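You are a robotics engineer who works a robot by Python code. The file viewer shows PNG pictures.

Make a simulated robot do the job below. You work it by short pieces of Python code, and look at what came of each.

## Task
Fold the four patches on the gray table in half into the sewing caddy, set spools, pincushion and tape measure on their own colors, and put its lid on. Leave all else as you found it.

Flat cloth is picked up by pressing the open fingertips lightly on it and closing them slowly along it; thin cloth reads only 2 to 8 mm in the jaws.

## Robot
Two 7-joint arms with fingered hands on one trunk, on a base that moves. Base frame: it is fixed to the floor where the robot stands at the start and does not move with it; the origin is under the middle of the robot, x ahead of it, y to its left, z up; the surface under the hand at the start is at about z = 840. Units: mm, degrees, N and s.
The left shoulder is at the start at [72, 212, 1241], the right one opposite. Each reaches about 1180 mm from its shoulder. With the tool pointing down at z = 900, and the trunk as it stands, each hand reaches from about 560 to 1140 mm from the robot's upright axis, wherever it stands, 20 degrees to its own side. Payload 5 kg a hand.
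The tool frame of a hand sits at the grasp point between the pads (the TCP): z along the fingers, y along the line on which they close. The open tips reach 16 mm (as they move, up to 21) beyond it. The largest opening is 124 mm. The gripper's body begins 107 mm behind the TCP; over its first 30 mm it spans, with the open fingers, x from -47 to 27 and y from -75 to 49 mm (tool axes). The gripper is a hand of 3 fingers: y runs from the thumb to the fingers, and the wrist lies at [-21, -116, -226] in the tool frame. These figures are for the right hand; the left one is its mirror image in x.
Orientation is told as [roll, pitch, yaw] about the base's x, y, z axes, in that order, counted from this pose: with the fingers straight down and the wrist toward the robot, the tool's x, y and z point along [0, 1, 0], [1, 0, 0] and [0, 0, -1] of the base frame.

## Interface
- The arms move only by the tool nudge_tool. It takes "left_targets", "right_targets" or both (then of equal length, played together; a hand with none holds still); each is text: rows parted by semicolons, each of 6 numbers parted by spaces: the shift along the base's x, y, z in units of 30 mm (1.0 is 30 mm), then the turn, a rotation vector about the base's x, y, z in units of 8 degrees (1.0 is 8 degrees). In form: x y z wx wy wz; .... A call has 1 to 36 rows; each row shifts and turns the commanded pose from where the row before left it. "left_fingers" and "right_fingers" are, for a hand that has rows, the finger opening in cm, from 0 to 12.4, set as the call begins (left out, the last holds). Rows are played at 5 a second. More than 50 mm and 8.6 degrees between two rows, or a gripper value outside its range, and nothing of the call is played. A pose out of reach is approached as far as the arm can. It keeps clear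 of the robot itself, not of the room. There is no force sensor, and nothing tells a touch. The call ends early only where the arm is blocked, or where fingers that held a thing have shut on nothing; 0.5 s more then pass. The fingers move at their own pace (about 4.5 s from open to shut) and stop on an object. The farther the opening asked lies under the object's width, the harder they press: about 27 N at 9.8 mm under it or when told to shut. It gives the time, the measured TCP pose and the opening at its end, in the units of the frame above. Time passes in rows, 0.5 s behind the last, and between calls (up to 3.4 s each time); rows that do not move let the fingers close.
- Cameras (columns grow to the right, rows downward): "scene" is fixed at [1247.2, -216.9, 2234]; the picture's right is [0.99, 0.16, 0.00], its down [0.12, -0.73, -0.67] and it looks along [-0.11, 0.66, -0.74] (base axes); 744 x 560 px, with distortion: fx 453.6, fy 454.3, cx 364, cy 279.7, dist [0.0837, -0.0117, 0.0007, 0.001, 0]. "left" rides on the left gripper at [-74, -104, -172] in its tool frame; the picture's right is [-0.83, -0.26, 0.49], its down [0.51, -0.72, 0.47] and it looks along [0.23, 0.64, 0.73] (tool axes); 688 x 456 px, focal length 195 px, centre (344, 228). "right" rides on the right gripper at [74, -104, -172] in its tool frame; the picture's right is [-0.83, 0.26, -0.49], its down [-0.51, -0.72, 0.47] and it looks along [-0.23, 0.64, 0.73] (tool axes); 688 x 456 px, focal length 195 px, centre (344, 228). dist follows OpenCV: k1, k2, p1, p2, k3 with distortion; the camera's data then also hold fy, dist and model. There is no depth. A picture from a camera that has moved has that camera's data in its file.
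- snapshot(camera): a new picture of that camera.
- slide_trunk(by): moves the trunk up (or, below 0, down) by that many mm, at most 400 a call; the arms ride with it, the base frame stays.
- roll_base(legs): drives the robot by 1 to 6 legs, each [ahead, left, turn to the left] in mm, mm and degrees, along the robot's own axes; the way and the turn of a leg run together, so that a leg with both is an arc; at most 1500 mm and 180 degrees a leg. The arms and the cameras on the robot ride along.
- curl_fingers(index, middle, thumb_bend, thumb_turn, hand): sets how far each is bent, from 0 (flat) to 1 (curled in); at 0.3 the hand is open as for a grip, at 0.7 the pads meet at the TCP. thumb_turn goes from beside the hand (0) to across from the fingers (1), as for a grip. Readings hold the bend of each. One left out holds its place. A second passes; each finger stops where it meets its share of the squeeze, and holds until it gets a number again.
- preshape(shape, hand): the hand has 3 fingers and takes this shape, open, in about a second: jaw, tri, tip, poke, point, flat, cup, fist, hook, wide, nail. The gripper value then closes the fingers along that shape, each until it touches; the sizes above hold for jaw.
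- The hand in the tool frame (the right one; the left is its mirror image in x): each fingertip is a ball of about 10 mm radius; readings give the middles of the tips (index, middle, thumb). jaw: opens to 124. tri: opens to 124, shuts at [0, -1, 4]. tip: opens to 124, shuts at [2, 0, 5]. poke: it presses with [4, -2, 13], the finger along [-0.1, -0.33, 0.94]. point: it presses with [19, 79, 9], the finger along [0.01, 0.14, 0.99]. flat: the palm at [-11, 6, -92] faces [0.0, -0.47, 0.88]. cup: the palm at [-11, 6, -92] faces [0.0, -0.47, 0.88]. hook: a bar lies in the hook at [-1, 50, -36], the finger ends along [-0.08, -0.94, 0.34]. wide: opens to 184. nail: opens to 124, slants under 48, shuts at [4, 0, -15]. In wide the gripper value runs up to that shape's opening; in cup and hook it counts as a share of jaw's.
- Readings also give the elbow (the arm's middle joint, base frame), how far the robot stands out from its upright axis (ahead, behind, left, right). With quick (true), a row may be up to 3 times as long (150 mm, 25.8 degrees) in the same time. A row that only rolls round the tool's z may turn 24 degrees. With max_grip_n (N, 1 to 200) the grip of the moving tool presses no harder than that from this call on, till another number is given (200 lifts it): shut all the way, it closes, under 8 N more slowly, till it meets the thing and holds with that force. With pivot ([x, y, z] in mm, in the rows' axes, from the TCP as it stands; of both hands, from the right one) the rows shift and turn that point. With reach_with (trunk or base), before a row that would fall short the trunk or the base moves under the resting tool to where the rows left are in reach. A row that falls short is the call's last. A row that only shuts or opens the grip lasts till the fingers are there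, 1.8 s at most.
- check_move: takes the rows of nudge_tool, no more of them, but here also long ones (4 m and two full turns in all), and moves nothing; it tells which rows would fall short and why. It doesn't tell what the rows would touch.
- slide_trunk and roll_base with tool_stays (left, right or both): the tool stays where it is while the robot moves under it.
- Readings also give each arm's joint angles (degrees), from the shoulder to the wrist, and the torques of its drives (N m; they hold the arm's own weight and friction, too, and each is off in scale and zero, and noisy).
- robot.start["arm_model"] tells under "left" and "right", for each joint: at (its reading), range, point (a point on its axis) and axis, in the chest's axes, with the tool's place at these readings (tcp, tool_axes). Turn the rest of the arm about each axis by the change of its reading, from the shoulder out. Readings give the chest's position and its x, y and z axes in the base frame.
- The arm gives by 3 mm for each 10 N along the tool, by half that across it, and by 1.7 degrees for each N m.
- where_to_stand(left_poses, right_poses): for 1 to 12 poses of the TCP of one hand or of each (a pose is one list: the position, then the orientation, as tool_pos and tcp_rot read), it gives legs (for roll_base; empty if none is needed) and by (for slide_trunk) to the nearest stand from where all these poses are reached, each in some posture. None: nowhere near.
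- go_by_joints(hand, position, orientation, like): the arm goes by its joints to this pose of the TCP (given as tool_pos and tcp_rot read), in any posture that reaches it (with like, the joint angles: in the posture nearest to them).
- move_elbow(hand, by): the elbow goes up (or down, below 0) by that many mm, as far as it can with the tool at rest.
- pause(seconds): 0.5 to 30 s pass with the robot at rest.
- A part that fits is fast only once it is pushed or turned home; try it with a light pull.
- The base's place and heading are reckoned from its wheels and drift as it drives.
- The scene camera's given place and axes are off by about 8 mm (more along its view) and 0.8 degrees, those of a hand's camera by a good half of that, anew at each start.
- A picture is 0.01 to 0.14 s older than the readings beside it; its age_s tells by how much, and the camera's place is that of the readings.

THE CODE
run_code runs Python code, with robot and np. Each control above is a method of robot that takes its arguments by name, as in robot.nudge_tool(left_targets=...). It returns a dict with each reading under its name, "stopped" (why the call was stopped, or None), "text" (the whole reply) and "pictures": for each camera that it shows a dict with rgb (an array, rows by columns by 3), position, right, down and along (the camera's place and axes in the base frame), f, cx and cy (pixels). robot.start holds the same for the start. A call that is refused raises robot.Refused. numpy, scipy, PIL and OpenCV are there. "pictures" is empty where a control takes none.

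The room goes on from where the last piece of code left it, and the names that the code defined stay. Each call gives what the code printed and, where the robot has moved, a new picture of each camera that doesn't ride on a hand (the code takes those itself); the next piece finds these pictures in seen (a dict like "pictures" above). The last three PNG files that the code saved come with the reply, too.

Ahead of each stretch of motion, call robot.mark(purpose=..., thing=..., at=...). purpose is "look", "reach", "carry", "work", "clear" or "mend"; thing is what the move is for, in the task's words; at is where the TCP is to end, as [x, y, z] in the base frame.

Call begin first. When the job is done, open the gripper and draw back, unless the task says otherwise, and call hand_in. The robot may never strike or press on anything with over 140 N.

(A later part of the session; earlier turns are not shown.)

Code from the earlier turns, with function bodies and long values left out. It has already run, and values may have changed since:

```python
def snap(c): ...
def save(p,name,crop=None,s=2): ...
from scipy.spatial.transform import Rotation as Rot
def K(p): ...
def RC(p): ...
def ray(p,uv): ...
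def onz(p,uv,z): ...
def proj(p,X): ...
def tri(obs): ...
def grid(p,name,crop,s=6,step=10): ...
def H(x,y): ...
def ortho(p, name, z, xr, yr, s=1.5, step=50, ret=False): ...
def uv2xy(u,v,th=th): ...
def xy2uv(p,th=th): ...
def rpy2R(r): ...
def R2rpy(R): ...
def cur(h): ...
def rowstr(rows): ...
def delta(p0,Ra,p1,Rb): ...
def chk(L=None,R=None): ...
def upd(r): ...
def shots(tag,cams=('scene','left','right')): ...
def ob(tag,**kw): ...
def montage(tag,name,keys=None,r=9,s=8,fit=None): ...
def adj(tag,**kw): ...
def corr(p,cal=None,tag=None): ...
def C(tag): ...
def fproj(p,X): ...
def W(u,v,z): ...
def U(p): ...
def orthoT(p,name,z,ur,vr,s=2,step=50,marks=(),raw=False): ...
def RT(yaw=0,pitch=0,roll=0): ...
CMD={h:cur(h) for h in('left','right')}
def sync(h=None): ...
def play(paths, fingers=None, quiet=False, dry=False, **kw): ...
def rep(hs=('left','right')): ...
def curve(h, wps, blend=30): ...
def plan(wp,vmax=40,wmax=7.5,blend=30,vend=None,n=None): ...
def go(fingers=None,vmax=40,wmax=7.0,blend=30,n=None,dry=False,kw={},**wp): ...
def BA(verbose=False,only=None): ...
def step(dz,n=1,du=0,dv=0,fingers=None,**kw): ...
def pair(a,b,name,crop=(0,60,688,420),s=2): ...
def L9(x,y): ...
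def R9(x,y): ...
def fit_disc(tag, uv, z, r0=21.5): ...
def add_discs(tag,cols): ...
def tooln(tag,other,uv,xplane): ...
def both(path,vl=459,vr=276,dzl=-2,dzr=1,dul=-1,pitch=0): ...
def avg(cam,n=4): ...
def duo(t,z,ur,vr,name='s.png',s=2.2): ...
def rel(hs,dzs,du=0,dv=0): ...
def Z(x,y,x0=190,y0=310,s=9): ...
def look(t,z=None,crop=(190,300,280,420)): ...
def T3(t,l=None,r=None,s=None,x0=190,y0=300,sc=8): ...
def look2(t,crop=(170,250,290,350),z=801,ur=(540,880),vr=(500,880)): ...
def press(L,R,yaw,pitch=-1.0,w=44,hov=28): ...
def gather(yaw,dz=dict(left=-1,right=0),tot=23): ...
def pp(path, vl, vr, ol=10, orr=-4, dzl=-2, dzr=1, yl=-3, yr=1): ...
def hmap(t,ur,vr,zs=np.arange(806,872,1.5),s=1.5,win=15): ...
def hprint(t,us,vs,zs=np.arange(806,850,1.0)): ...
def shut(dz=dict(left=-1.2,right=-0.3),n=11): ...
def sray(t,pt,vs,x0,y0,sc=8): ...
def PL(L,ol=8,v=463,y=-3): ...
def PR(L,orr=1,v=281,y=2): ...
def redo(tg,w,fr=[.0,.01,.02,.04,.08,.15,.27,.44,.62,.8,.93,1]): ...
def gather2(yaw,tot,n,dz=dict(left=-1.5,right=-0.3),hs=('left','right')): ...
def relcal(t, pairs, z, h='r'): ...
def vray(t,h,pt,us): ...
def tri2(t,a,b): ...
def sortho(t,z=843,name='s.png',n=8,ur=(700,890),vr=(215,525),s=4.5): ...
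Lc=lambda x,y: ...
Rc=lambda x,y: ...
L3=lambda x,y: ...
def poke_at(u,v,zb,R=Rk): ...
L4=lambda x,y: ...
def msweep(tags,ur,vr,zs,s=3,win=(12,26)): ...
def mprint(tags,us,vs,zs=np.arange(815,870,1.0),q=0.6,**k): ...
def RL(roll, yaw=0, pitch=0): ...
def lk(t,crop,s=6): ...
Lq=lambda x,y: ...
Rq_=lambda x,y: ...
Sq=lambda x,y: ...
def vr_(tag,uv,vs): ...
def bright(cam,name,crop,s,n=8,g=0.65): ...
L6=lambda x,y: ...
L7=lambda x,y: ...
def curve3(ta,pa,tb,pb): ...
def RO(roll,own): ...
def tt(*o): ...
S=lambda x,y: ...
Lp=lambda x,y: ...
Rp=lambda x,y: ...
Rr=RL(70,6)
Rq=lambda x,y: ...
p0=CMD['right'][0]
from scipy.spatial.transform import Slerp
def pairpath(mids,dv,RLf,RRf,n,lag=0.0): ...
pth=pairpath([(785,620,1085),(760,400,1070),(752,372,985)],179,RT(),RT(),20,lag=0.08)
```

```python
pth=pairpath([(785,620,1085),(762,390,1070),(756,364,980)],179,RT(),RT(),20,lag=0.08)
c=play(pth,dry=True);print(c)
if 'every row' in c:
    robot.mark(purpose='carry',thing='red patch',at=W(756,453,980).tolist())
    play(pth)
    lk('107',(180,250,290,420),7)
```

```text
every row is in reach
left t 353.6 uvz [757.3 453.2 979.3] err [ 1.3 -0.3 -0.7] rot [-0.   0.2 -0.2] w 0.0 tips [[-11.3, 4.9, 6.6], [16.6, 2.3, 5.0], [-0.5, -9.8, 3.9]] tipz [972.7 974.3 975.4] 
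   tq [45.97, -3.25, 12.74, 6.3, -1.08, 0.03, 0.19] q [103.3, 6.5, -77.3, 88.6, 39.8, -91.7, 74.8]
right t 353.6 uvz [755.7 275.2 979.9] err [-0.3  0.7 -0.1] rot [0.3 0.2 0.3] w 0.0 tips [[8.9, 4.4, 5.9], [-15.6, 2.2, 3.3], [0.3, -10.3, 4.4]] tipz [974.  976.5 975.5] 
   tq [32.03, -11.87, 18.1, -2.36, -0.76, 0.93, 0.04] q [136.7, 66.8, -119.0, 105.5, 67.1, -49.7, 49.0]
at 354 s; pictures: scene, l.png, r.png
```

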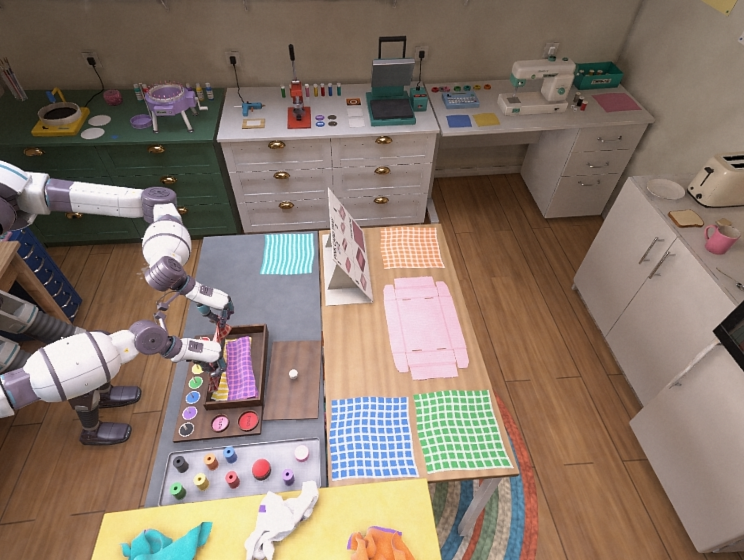

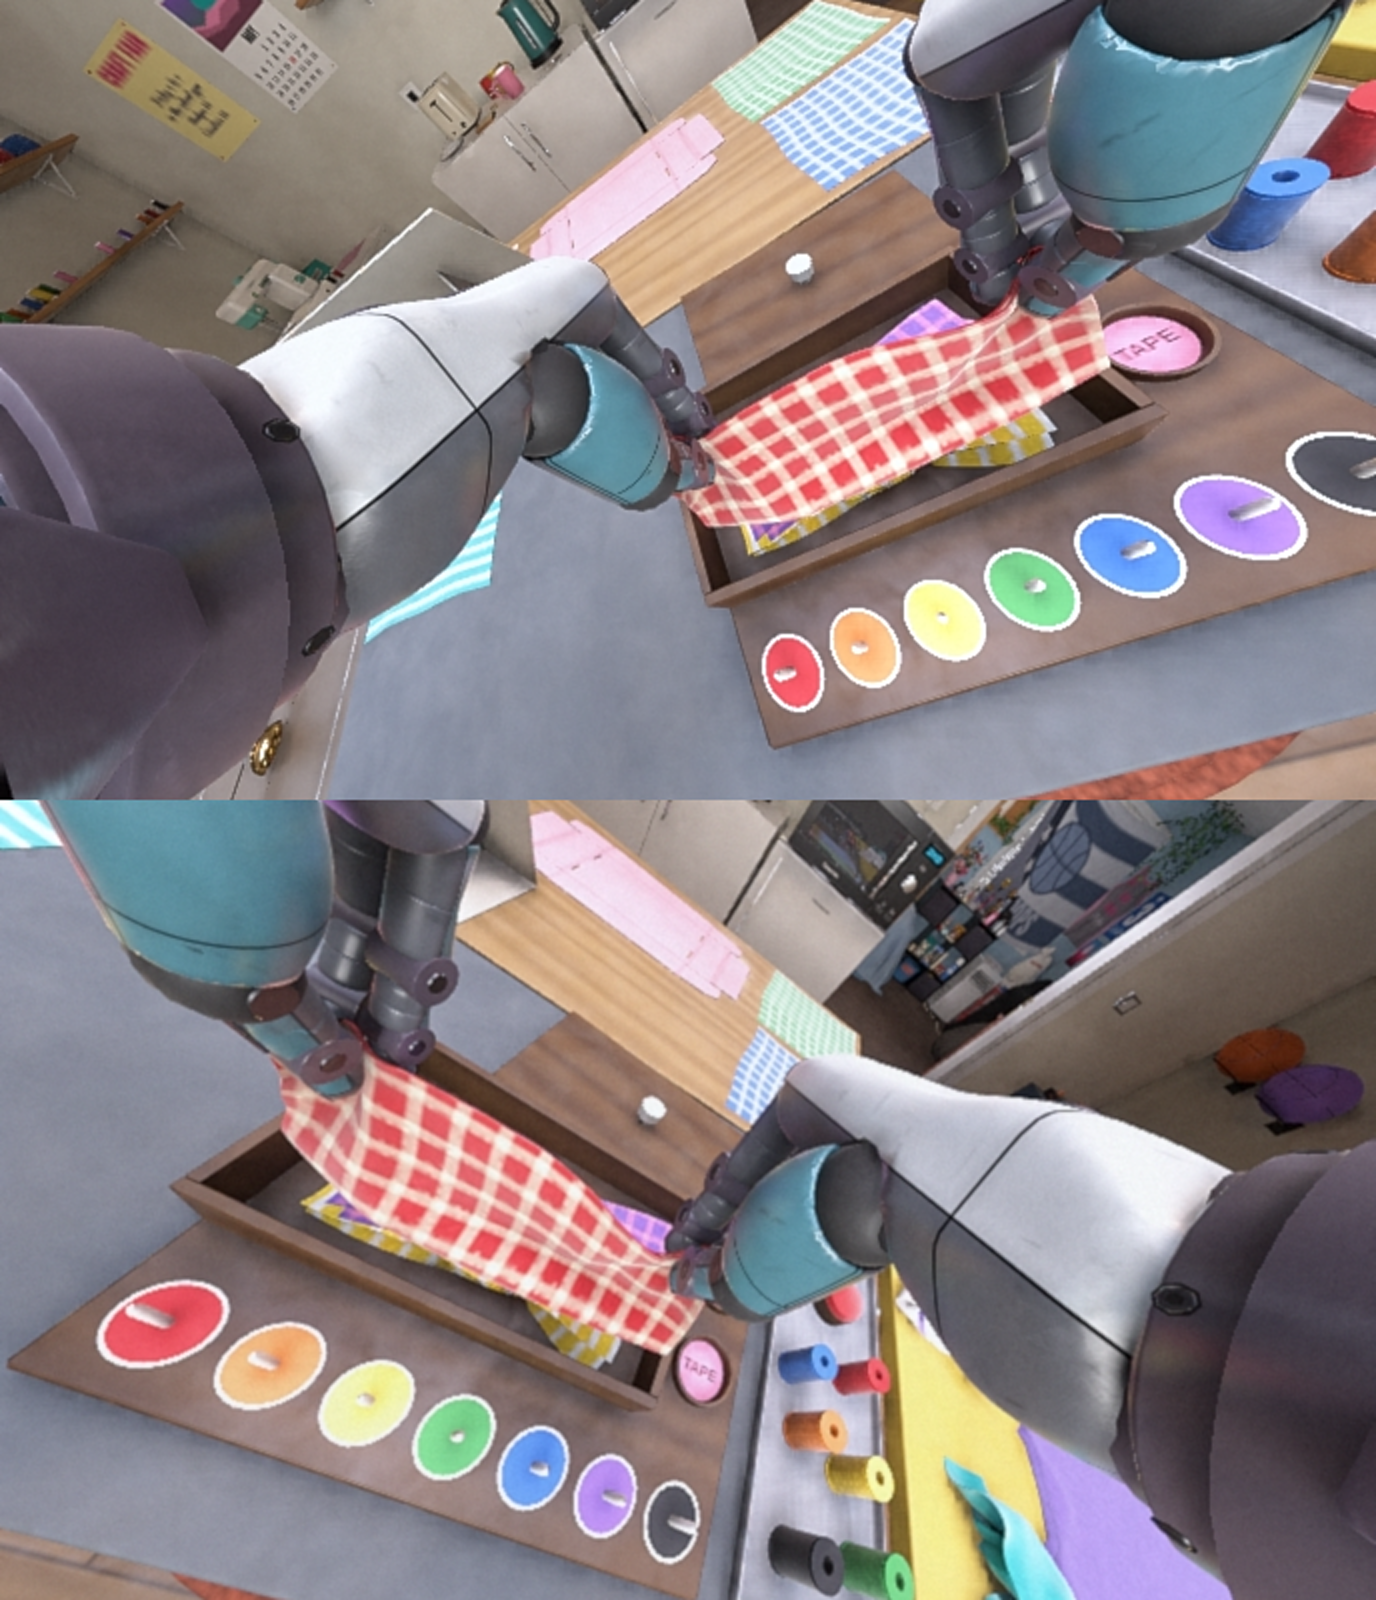

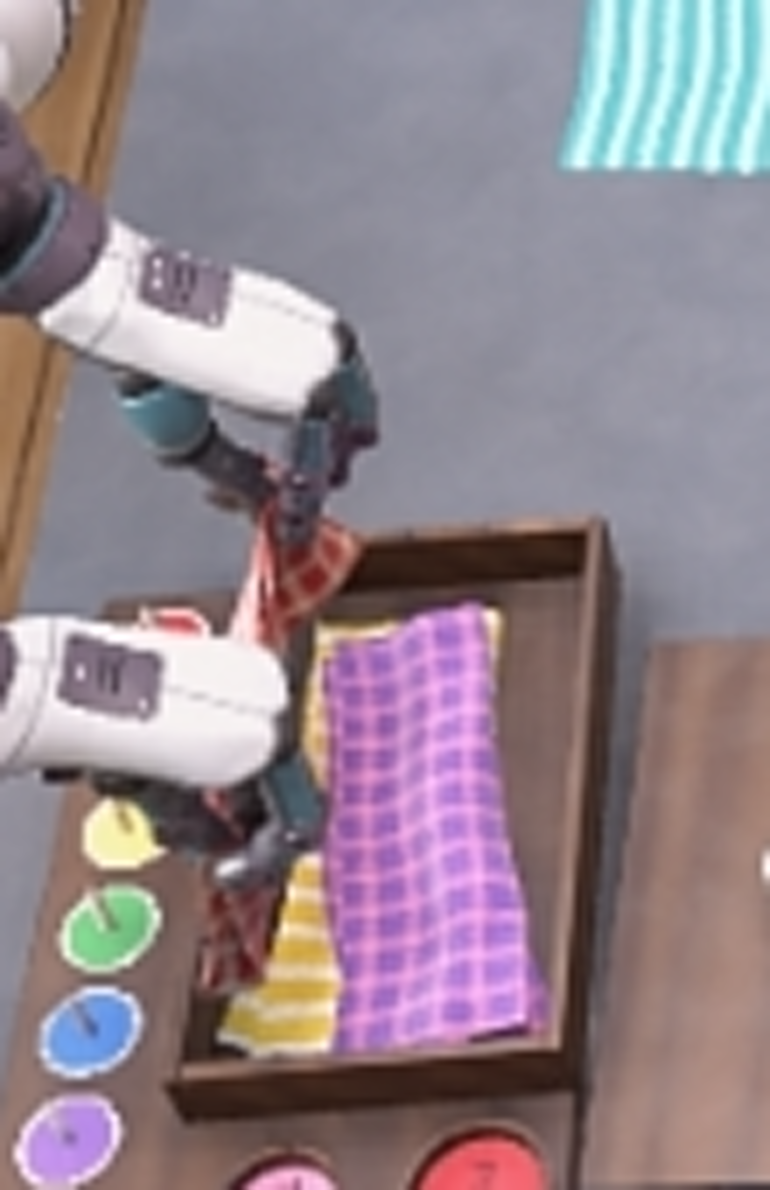

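```python
save(avg('left',4),'l.png',(325,165,575,325),5)
save(avg('right',4),'r.png',(120,150,370,330),5)
save(avg('scene',8),'s.png',(195,310,265,410),12)
```

```text
at 354 s; pictures: l.png, r.png, s.png
```

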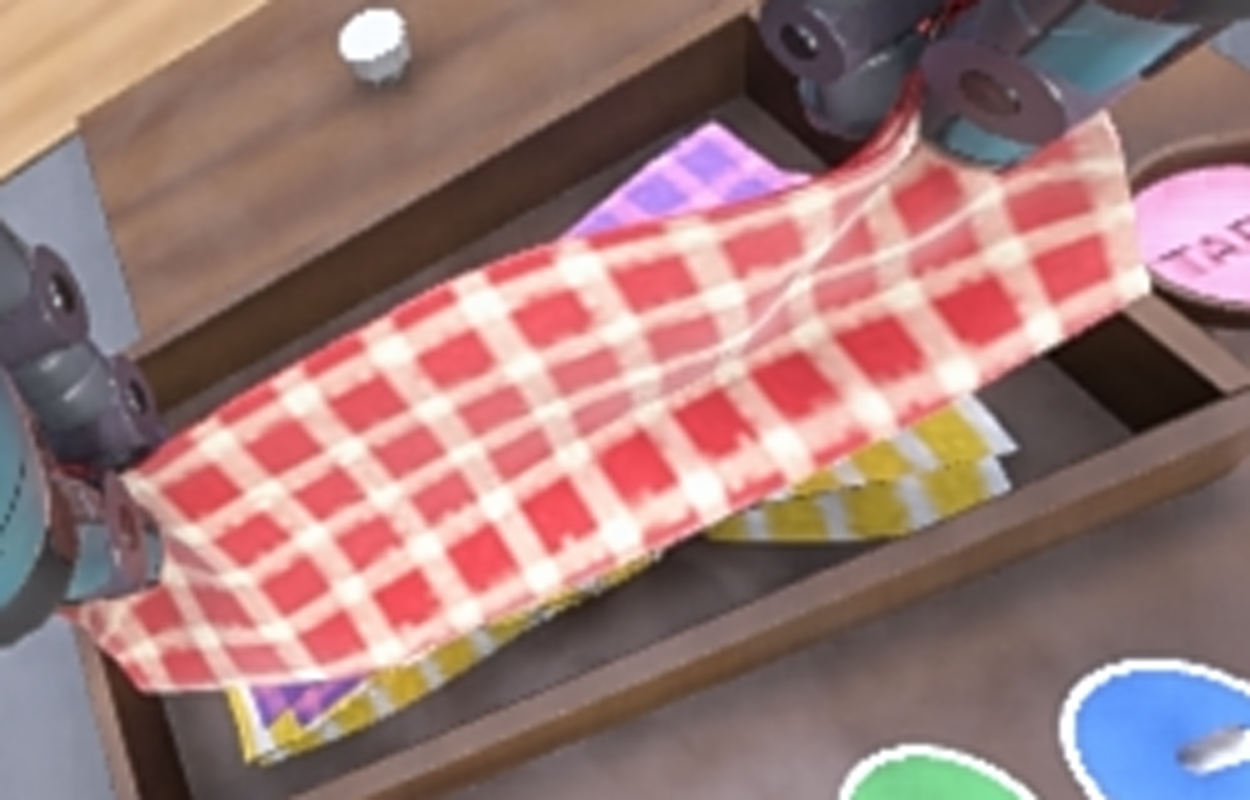

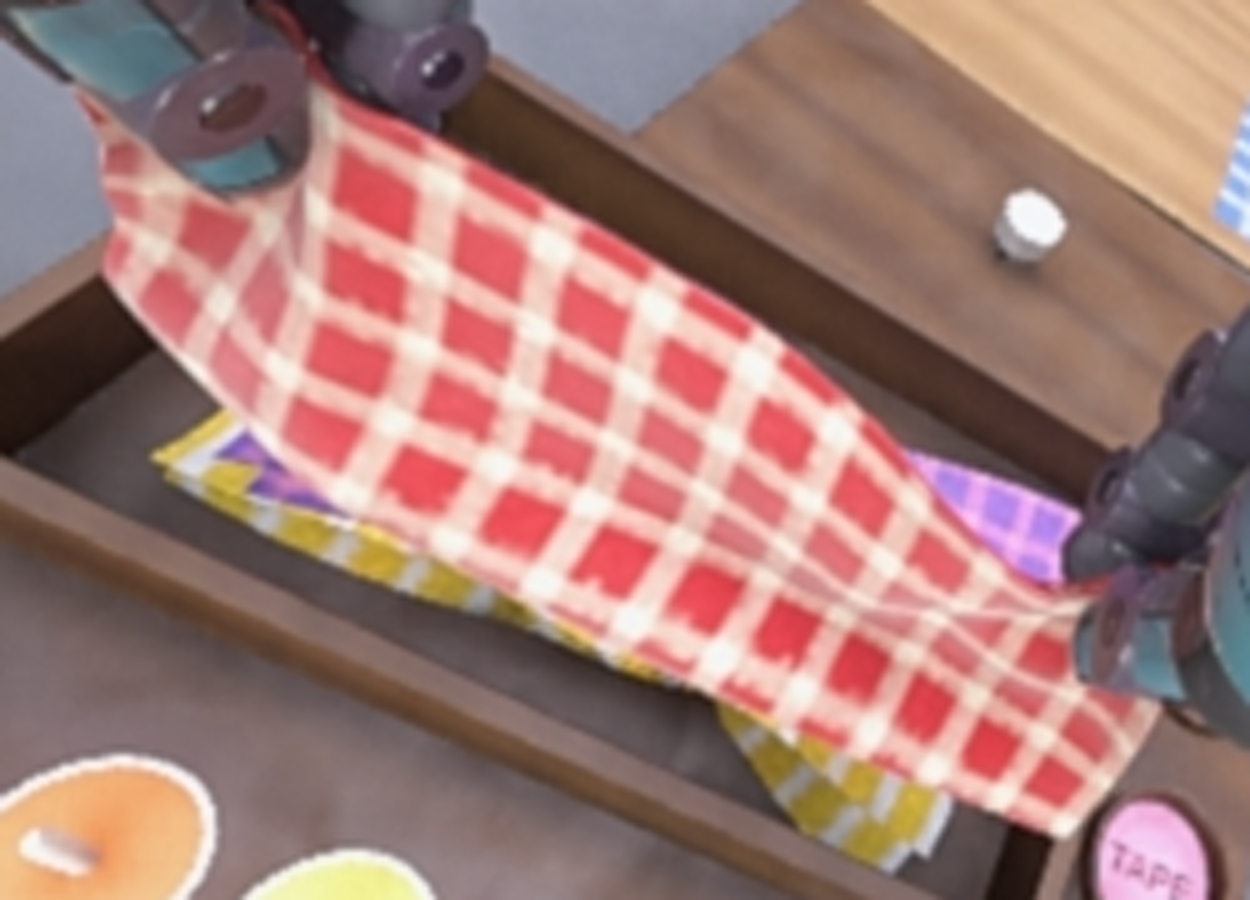

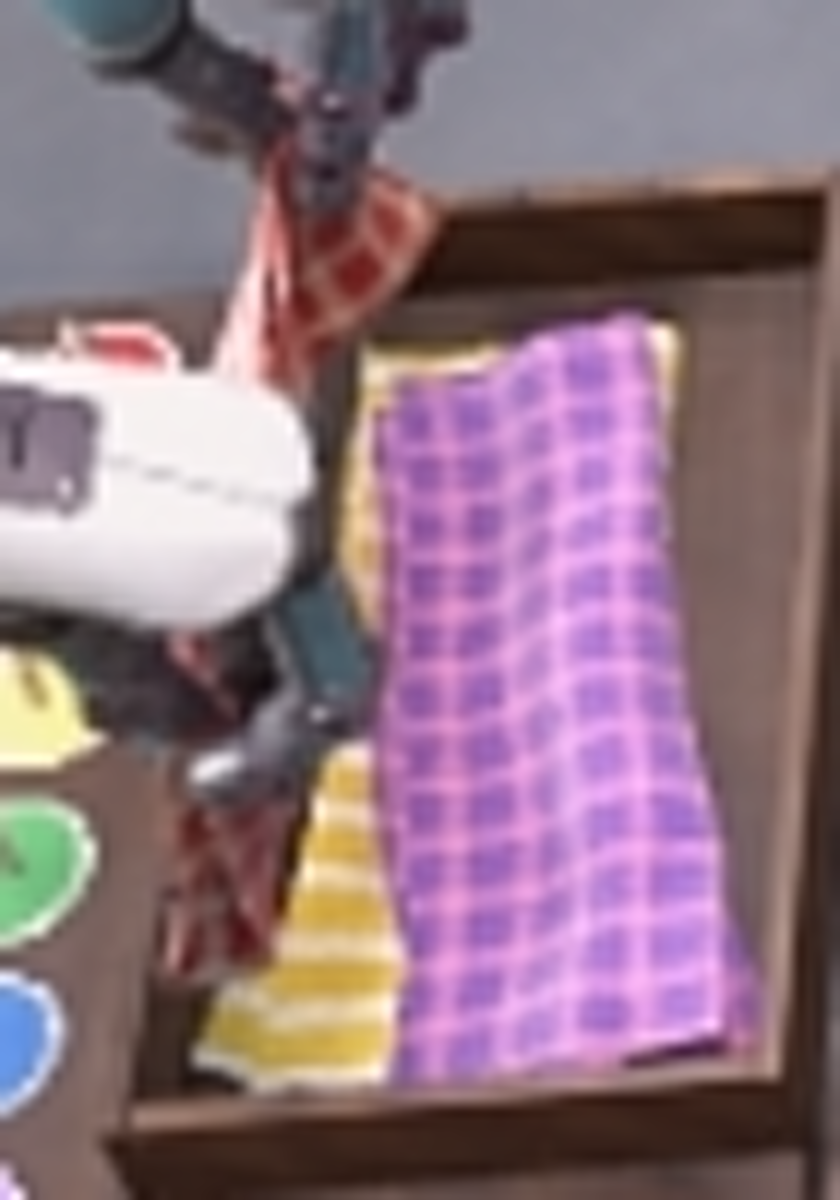

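```python
S=lambda x,y:(C('107s'),Z(x,y,195,310,12))
Lp=lambda x,y:(C('107l'),Z(x,y,325,165,5))
Rp=lambda x,y:(C('107r'),Z(x,y,120,150,5))
print('right fold end');tt(Lp(1148,288),Rp(1065,835));tt(Lp(1148,288),Rp(1065,835),S(170,975))
print('left fold end');tt(Lp(145,690),Rp(105,268));tt(Lp(145,690),Rp(105,268),S(440,215));tt(Lp(145,690),Rp(105,268),S(300,350))
print('row5')
for l,r in [((1042,330),(1000,805)),((958,372),(932,768)),((868,412),(868,742)),((785,445),(800,705)),((705,485),(720,660)),((620,525),(632,618)),((542,570),(545,580)),((465,612),(452,540)),((385,650),(350,492))]:tt(Lp(*l),Rp(*r))
print('row1')
for l,r in [((815,205),(985,565)),((700,232),(915,495)),((580,262),(835,425)),((485,305),(755,362)),((390,350),(655,305)),((305,397),(552,245)),((218,440),(440,182))]:tt(Lp(*l),Rp(*r))
print('left corner');tt(Lp(62,612),Rp(75,88))
for n,pt in [('near rim L',(708.5,525,857)),('near rim R',(707,220,857))]:
    print(n,np.round((proj(C('107l'),W(*pt))-[0,40])*2),np.round((proj(C('107r'),W(*pt))-[0,40])*2+[0,800]))
```

```text
right fold end
[727.5 245.1 904.8] [[0.6, 0.6], [0.3, -0.6]]
[729.7 242.1 898.2] [[-0.2, 0.7], [0.5, -0.6], [-0.1, 0.1]]
left fold end
[737.7 478.3 922.4] [[0.1, 0.3], [0.3, -0.3]]
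[761.8 510.5 860.2] [[-3.7, 1.0], [4.9, 1.4], [-0.6, 0.7]]
[741.2 476.  895.8] [[9.4, 0.6], [12.5, 12.6], [1.9, -8.1]]
row5
[729.4 262.5 900. ] [[1.2, 1.2], [0.6, -1.3]]
[724.8 286.7 915.9] [[0.7, 0.9], [0.4, -0.9]]
[728.2 300.7 903.5] [[1.2, 1.4], [0.7, -1.4]]
[727.1 320.  910.1] [[1.3, 1.5], [0.8, -1.6]]
[723.1 340.9 924.2] [[0.7, 1.0], [0.6, -1.1]]
[721.3 360.3 929.9] [[0.8, 1.1], [0.8, -1.2]]
[721.4 378.8 925.5] [[0.5, 0.8], [0.6, -0.8]]
[721.3 397.9 922.4] [[0.4, 0.7], [0.6, -0.8]]
[721.2 418.1 922. ] [[0.4, 0.8], [0.7, -0.8]]
row1
[739.7 309.8 984.4] [[0.1, 0.1], [0.1, -0.1]]
[742.1 328.  990.3] [[0.1, 0.3], [0.2, -0.2]]
[747.2 346.2 990.4] [[0.5, 0.9], [0.6, -0.8]]
[749.7 363.6 990.1] [[0.1, 0.3], [0.2, -0.2]]
[750.5 382.4 989.8] [[0.4, 0.8], [0.6, -0.7]]
[750.  400.7 990.7] [[0.3, 0.7], [0.6, -0.6]]
[750.8 420.1 989.9] [[0.5, 1.0], [0.9, -1.1]]
left corner
[737.7 466.5 982.3] [[0.3, 0.7], [0.8, -0.7]]
near rim L [[705. 606.]] [[ 171. 1182.]]
near rim R [[1166.  410.]] [[ 656. 1405.]]
at 354 s; pictures: none, as the robot has not moved
```

```python
wpz=[(756,925,0),(766,897,4),(790,878,9),(814,867,14)]
Lw=[(W(u,458,z),RT(0,p)) for u,z,p in wpz];Rw=[(W(u+1,279,z),RT(0,p)) for u,z,p in wpz]
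robot.mark(purpose='carry',thing='red patch',at=Lw[-1][0].tolist())
go(left=Lw,right=Rw,vmax=14,blend=12)
lk('108',(190,290,290,420),8)
```

```text
left t 356.5 uvz [814.9 456.9 866.5] err [ 0.9 -1.1 -0.5] rot [-0.   0.2  0.1] w 0.0 tips [[-11.3, 4.9, 6.6], [16.6, 2.3, 5.0], [-0.5, -9.8, 3.9]] tipz [858.9 861.1 865.1] 
   tq [49.45, -4.63, 10.24, 8.34, -0.49, 0.18, 0.17] q [98.5, 0.8, -76.1, 65.0, 47.5, -82.9, 61.6]
right t 356.5 uvz [814.8 279.8 867.6] err [-0.2  0.8  0.6] rot [0.2 0.4 0.2] w 0.0 tips [[8.9, 4.4, 5.9], [-15.6, 2.2, 3.3], [0.3, -10.3, 4.4]] tipz [860.8 863.8 865.9] 
   tq [40.76, -5.49, 16.7, -3.9, -0.38, 0.89, 0.02] q [126.2, 52.1, -120.1, 83.2, 85.1, -48.6, 35.4]
at 357 s; pictures: scene, l.png, r.png
```

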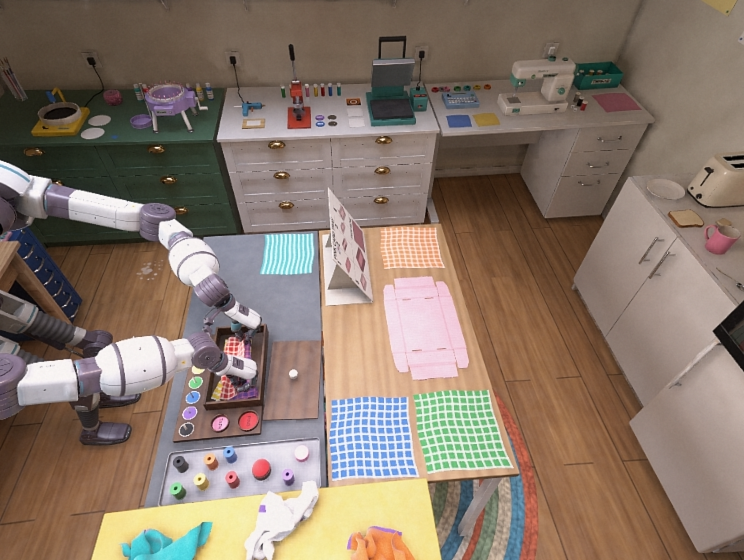

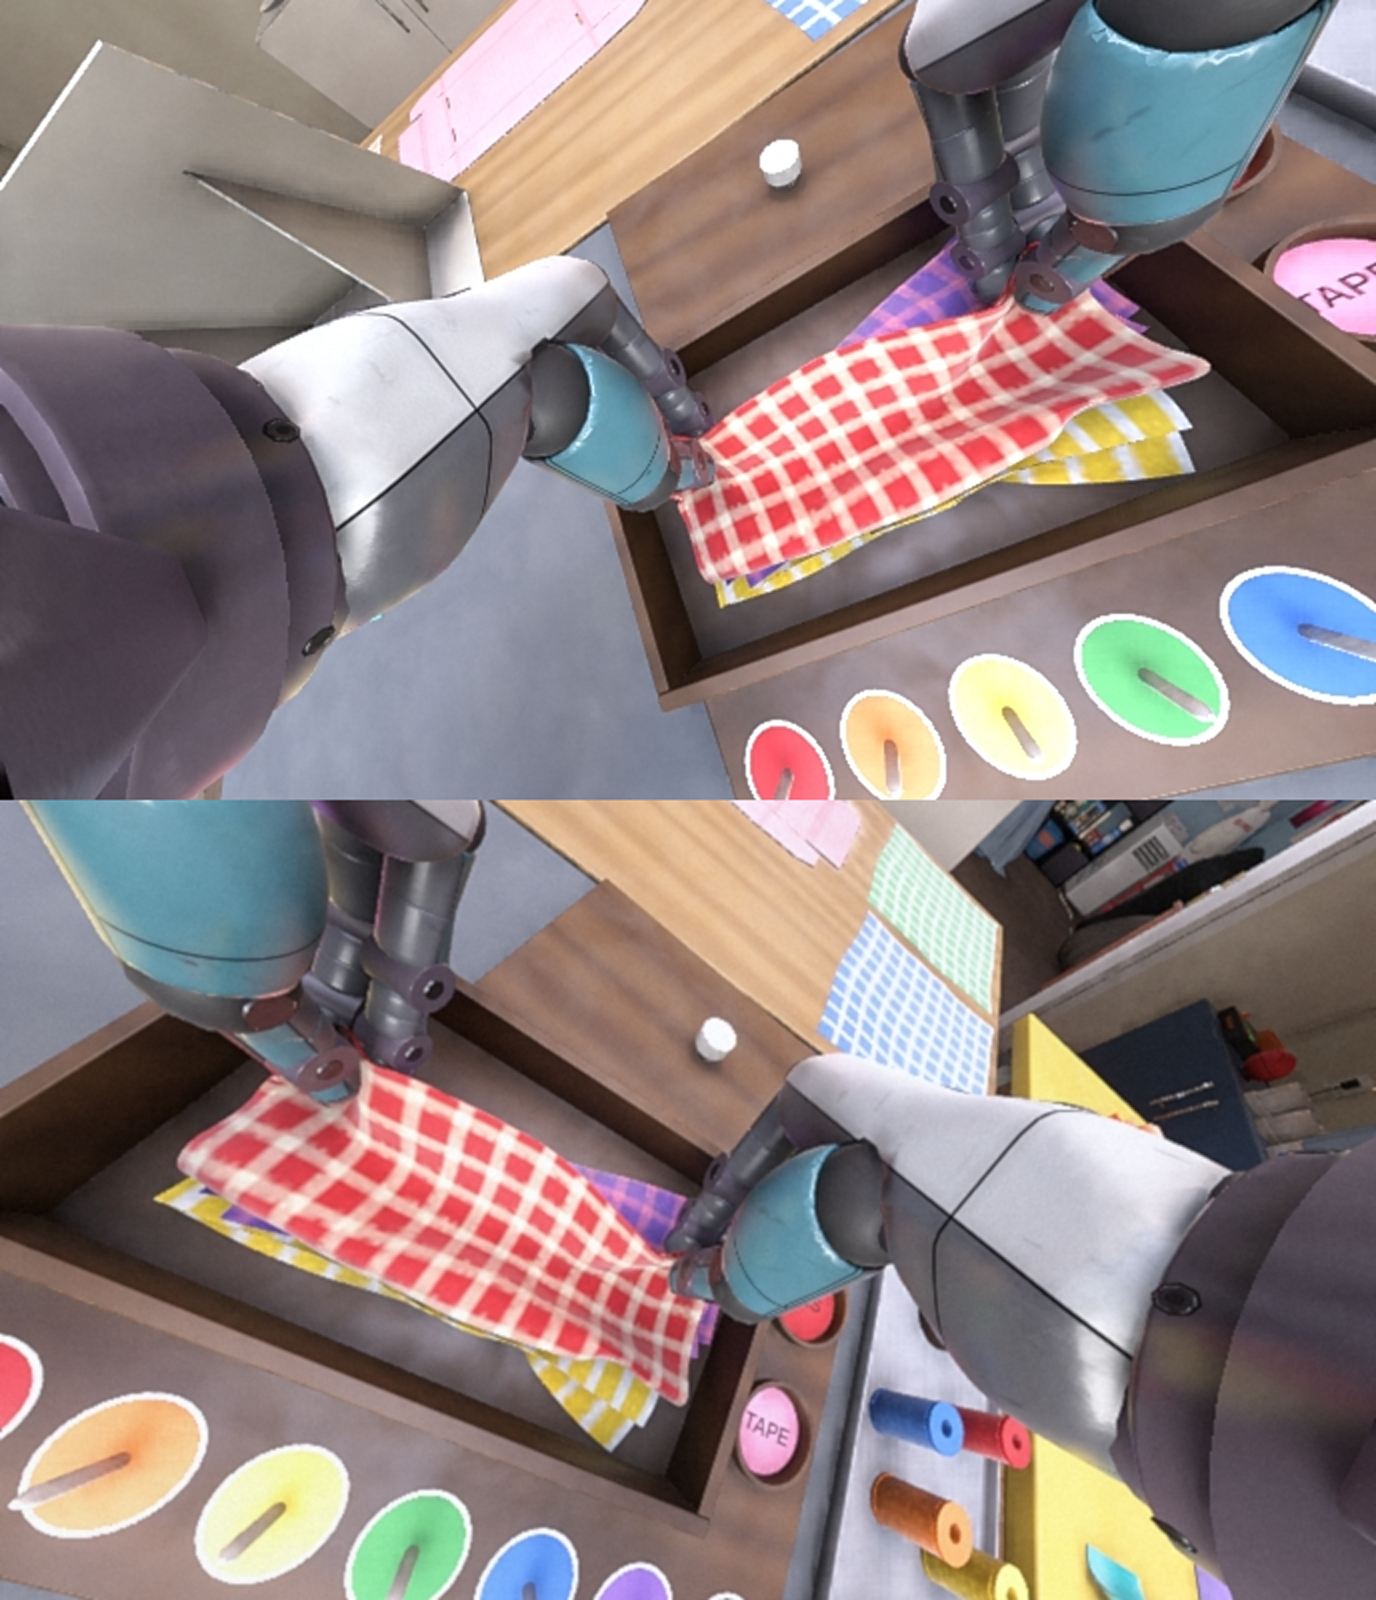

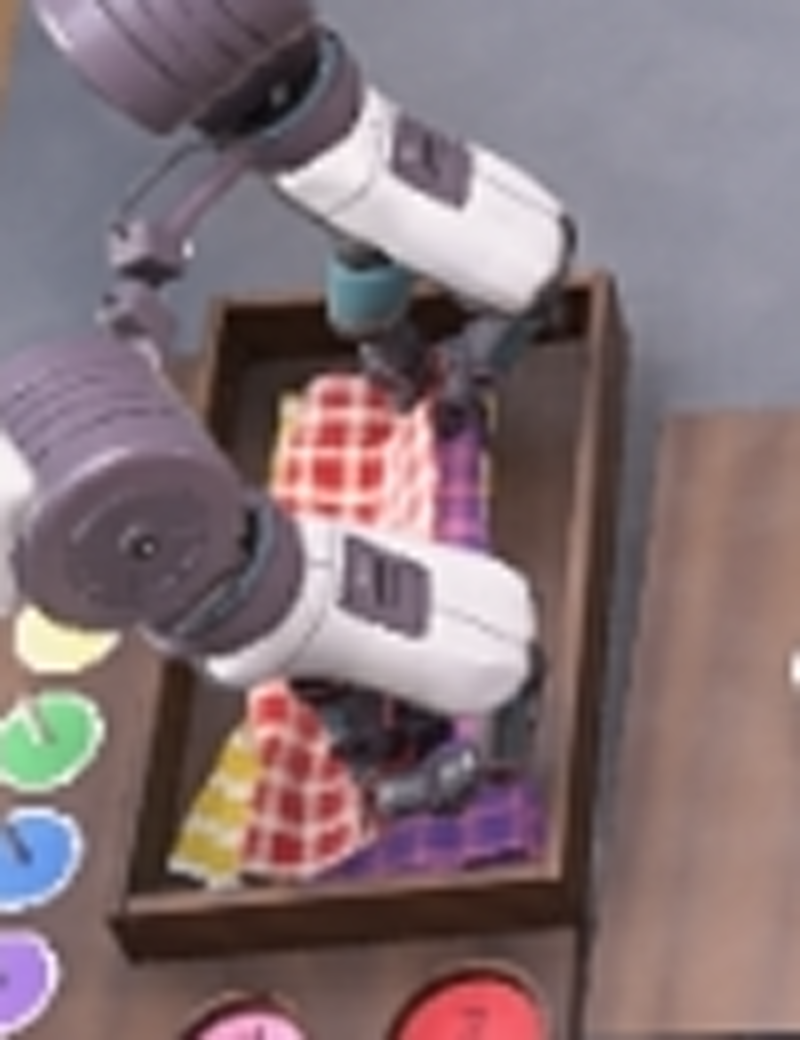

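```python
def two(rows,vl,vr,f=None,dur=0):
    return play({'left':[(W(u,vl,z),RT(0,p)) for u,z,p in rows],'right':[(W(u+dur,vr,z),RT(0,p)) for u,z,p in rows]},f,quiet=True)
two([(818,865,16),(822,863,18),(824,862,19)],458,279,dur=1)
robot.mark(purpose='clear',thing='red patch',at=W(838,458,960).tolist())
two([(825,862,19),(827,863,19),(831,864,19),(835,867,19),(838,872,18),(840,881,17),(841,895,15),(841,915,12),(840,938,8),(839,955,5),(838,960,4)],458,279,dict(left=26,right=26),dur=1)
rep()
lk('109',(190,290,290,420),8)
```

```text
left t 360.5 uvz [839.7 457.2 959.1] err [ 1.7 -0.8 -0.9] rot [-0.3  0.2  0. ] w 27.3 tips [[-7.4, 23.0, 5.5], [14.4, 23.1, 5.0], [-0.4, -24.4, 2.8]] tipz [951.9 952.3 958.1] 
   tq [49.96, -2.88, 12.25, 3.57, -0.75, 0.08, 0.14] q [110.4, 3.7, -85.7, 71.2, 52.0, -78.8, 69.6]
right t 360.5 uvz [839.1 279.8 961. ] err [0.1 0.8 1. ] rot [-0.2  0.5 -0.1] w 24.5 tips [[8.1, 23.1, 5.7], [-16.3, 22.2, 4.4], [-0.3, -23.8, 4.7]] tipz [953.5 954.9 958.2] 
   tq [39.74, -9.46, 16.87, -4.26, -0.41, 0.94, 0.02] q [134.0, 55.1, -120.3, 88.6, 78.8, -47.3, 40.8]
at 361 s; pictures: scene, l.png, r.png
```

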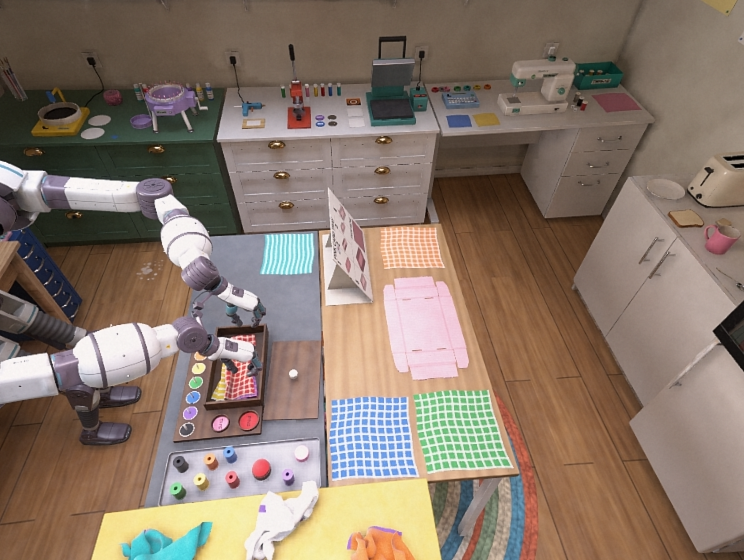

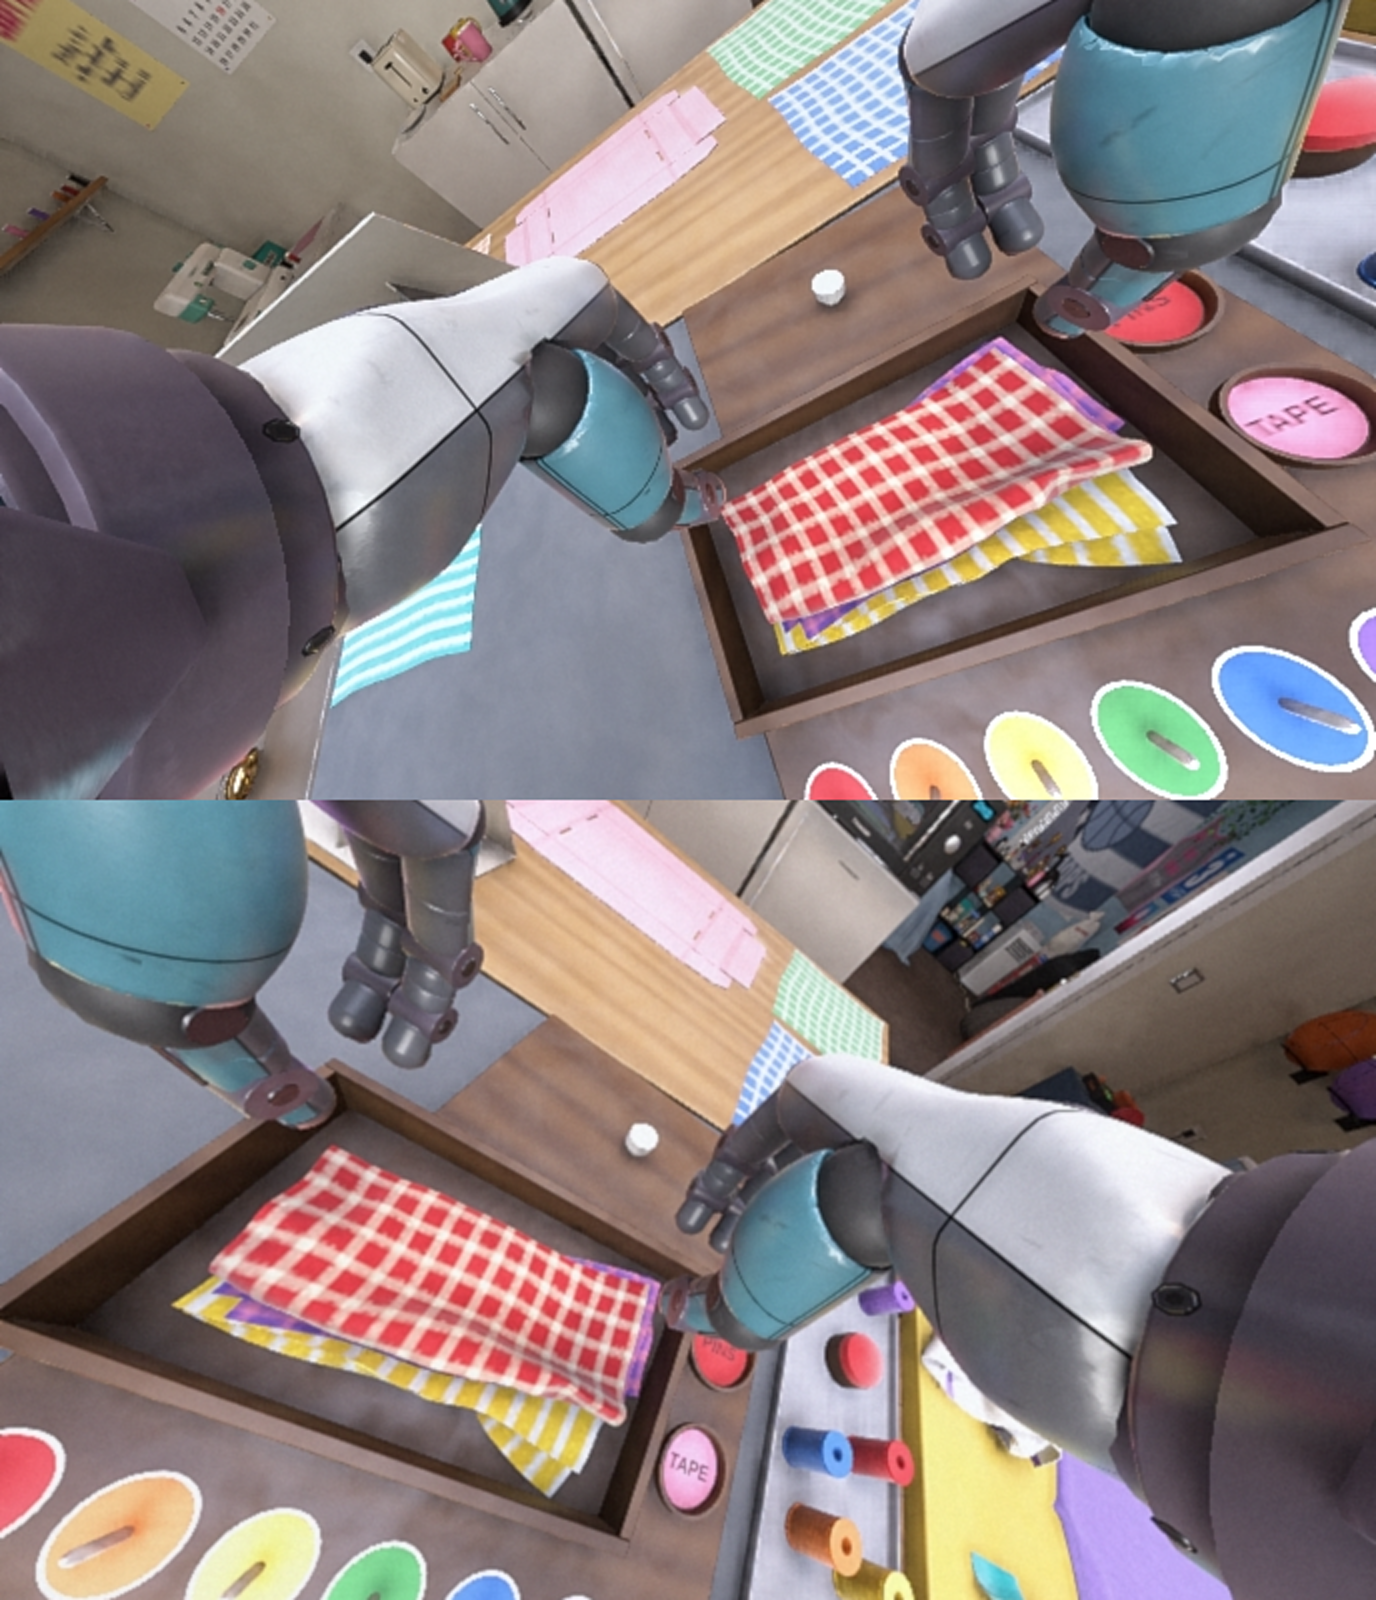

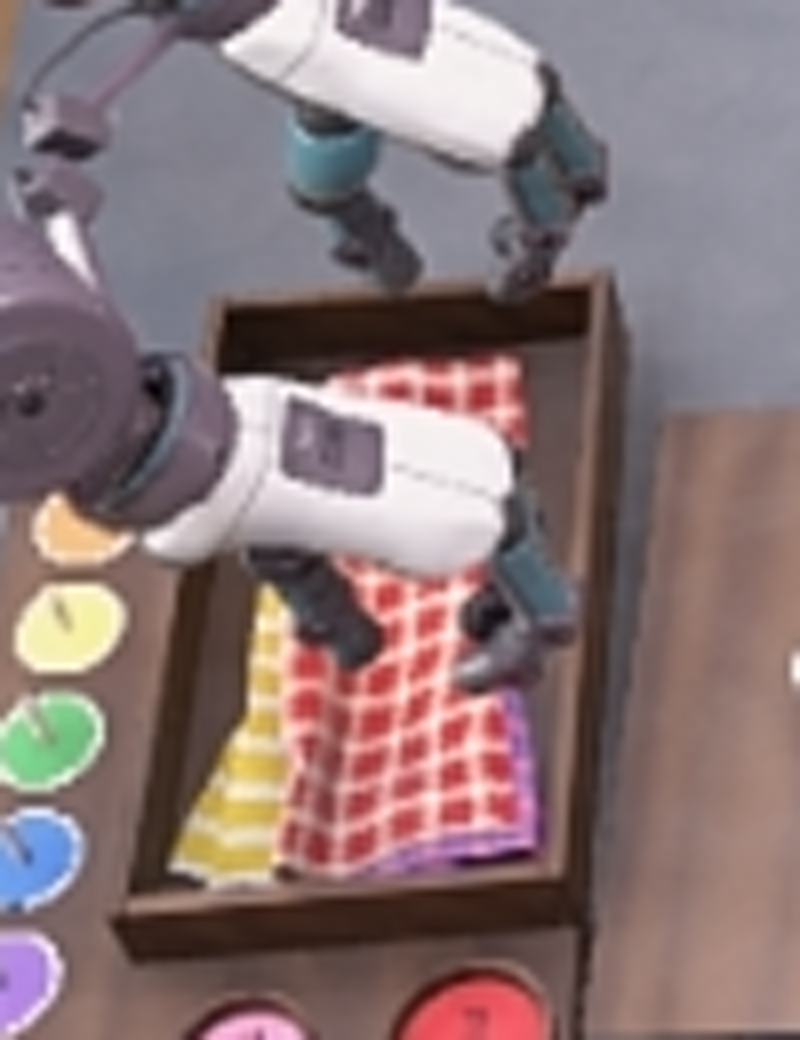

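```python
p=dict(C('109s'));p['rgb']=avg('scene',8)
```

```text
at 361 s; pictures: none, as the robot has not moved
```

```python
sortho('109',800,'s.png',ur=(800,1110),vr=(780,1110),s=3.5)
duo('109',843,(700,890),(215,525),'l.png',2.4)
```

```text
at 361 s; pictures: s.png, l.png
```

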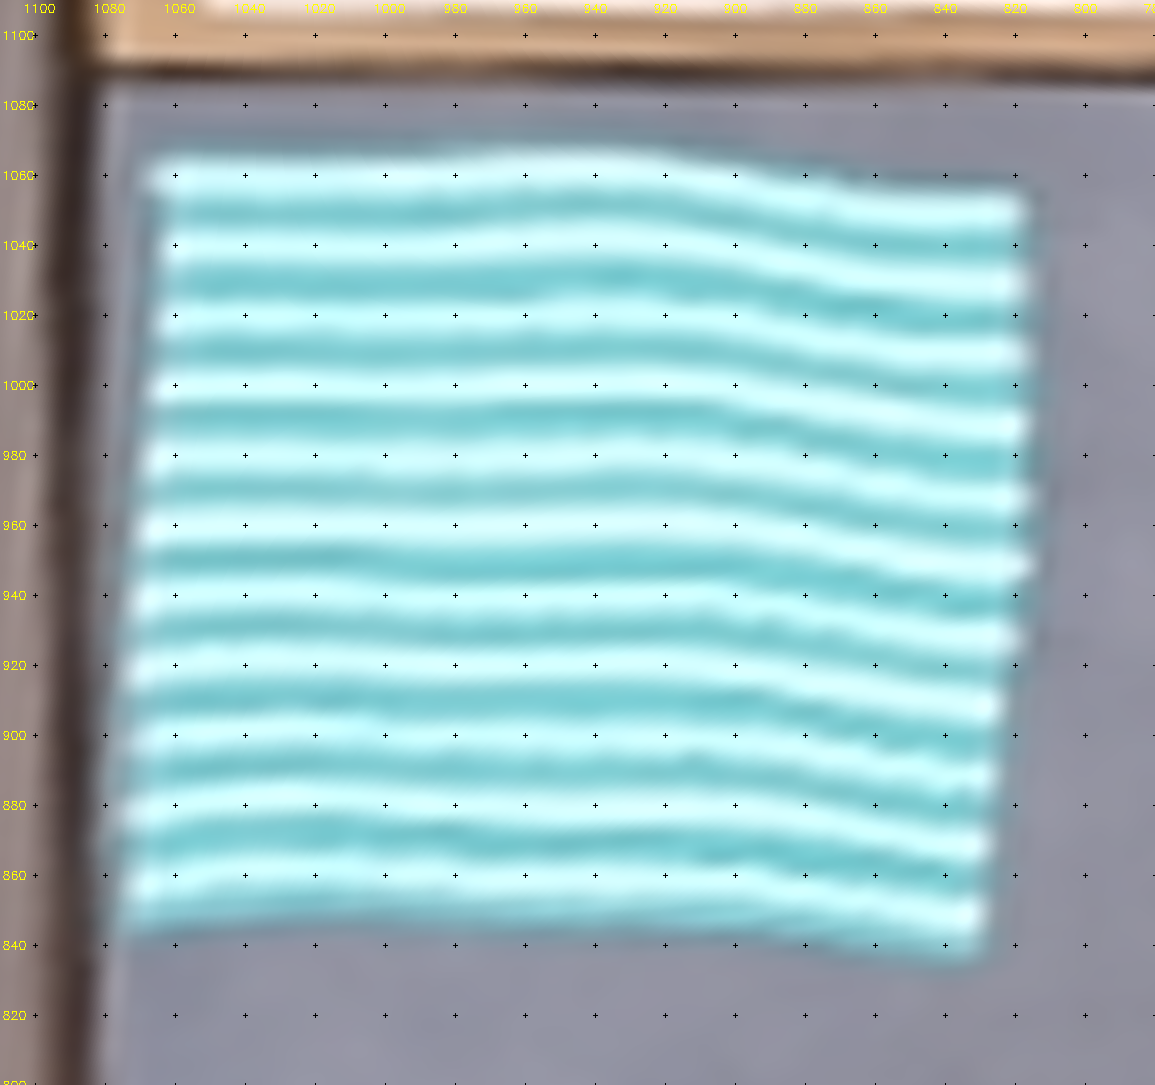

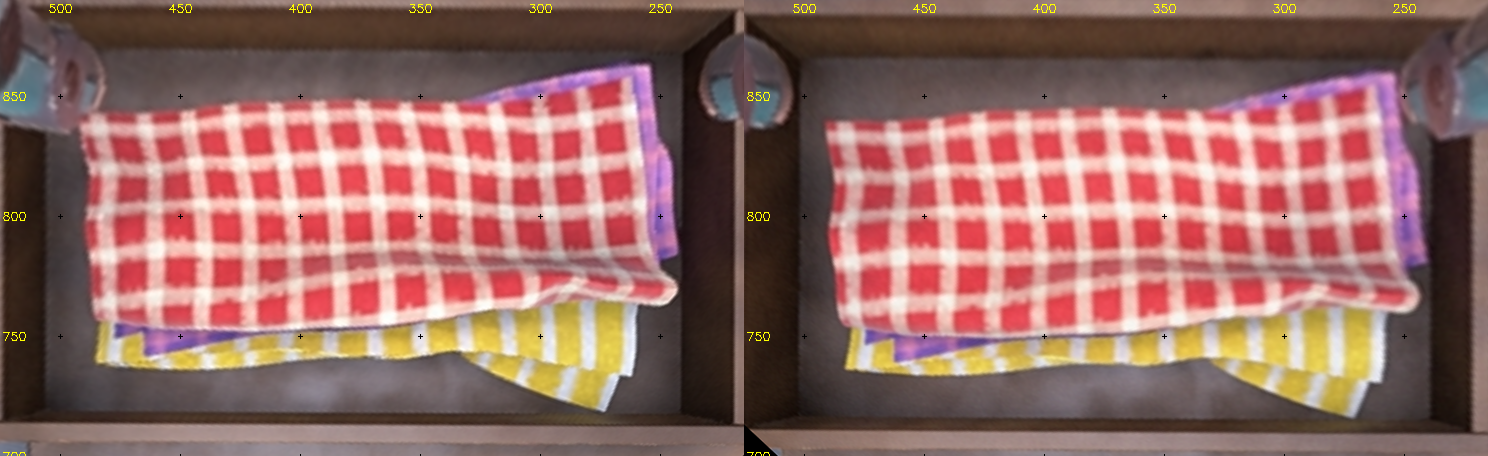

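```python
robot.mark(purpose='reach',thing='teal patch',at=W(957,1036,808).tolist())
Ry=RT(-3)
go(left=[(W(900,760,965),RT(-1,2)),(W(950,1000,925),Ry),(W(957,1036,862),Ry)],right=[(W(896,578,965),RT(-1,2)),(W(942,814,925),Ry),(W(948,849,868),Ry)],fingers=dict(left=45,right=45),vmax=42,blend=50)
lk('110',(220,170,350,300),7)
duo('110',800,(800,1110),(790,1100),'s.png',2.4)
```

```text
left t 364.5 uvz [ 957.7 1034.7  862. ] err [ 0.7 -1.3  0. ] rot [-0.2  0.2 -0.1] w 45.1 tips [[-8.2, 32.0, 4.5], [14.9, 32.8, 5.0], [0.3, -33.5, 3.6]] tipz [857.4 856.8 858.5] 
   tq [48.02, 4.92, 10.81, 4.35, -0.12, 0.67, 0.15] q [101.7, 42.8, -81.4, 62.7, 68.1, -48.1, 21.9]
right t 364.5 uvz [947.8 850.5 869.4] err [-0.2  1.5  1.4] rot [ 0.   0.3 -0. ] w 43.8 tips [[7.7, 30.9, 4.9], [-16.2, 31.8, 4.7], [0.3, -33.2, 3.8]] tipz [864.4 864.5 865.8] 
   tq [51.66, -2.78, 10.33, -3.64, -1.14, 0.7, -0.01] q [112.9, -4.6, -105.6, 45.9, 63.0, -57.5, 67.7]
at 365 s; pictures: scene, l.png, r.png, s.png
```

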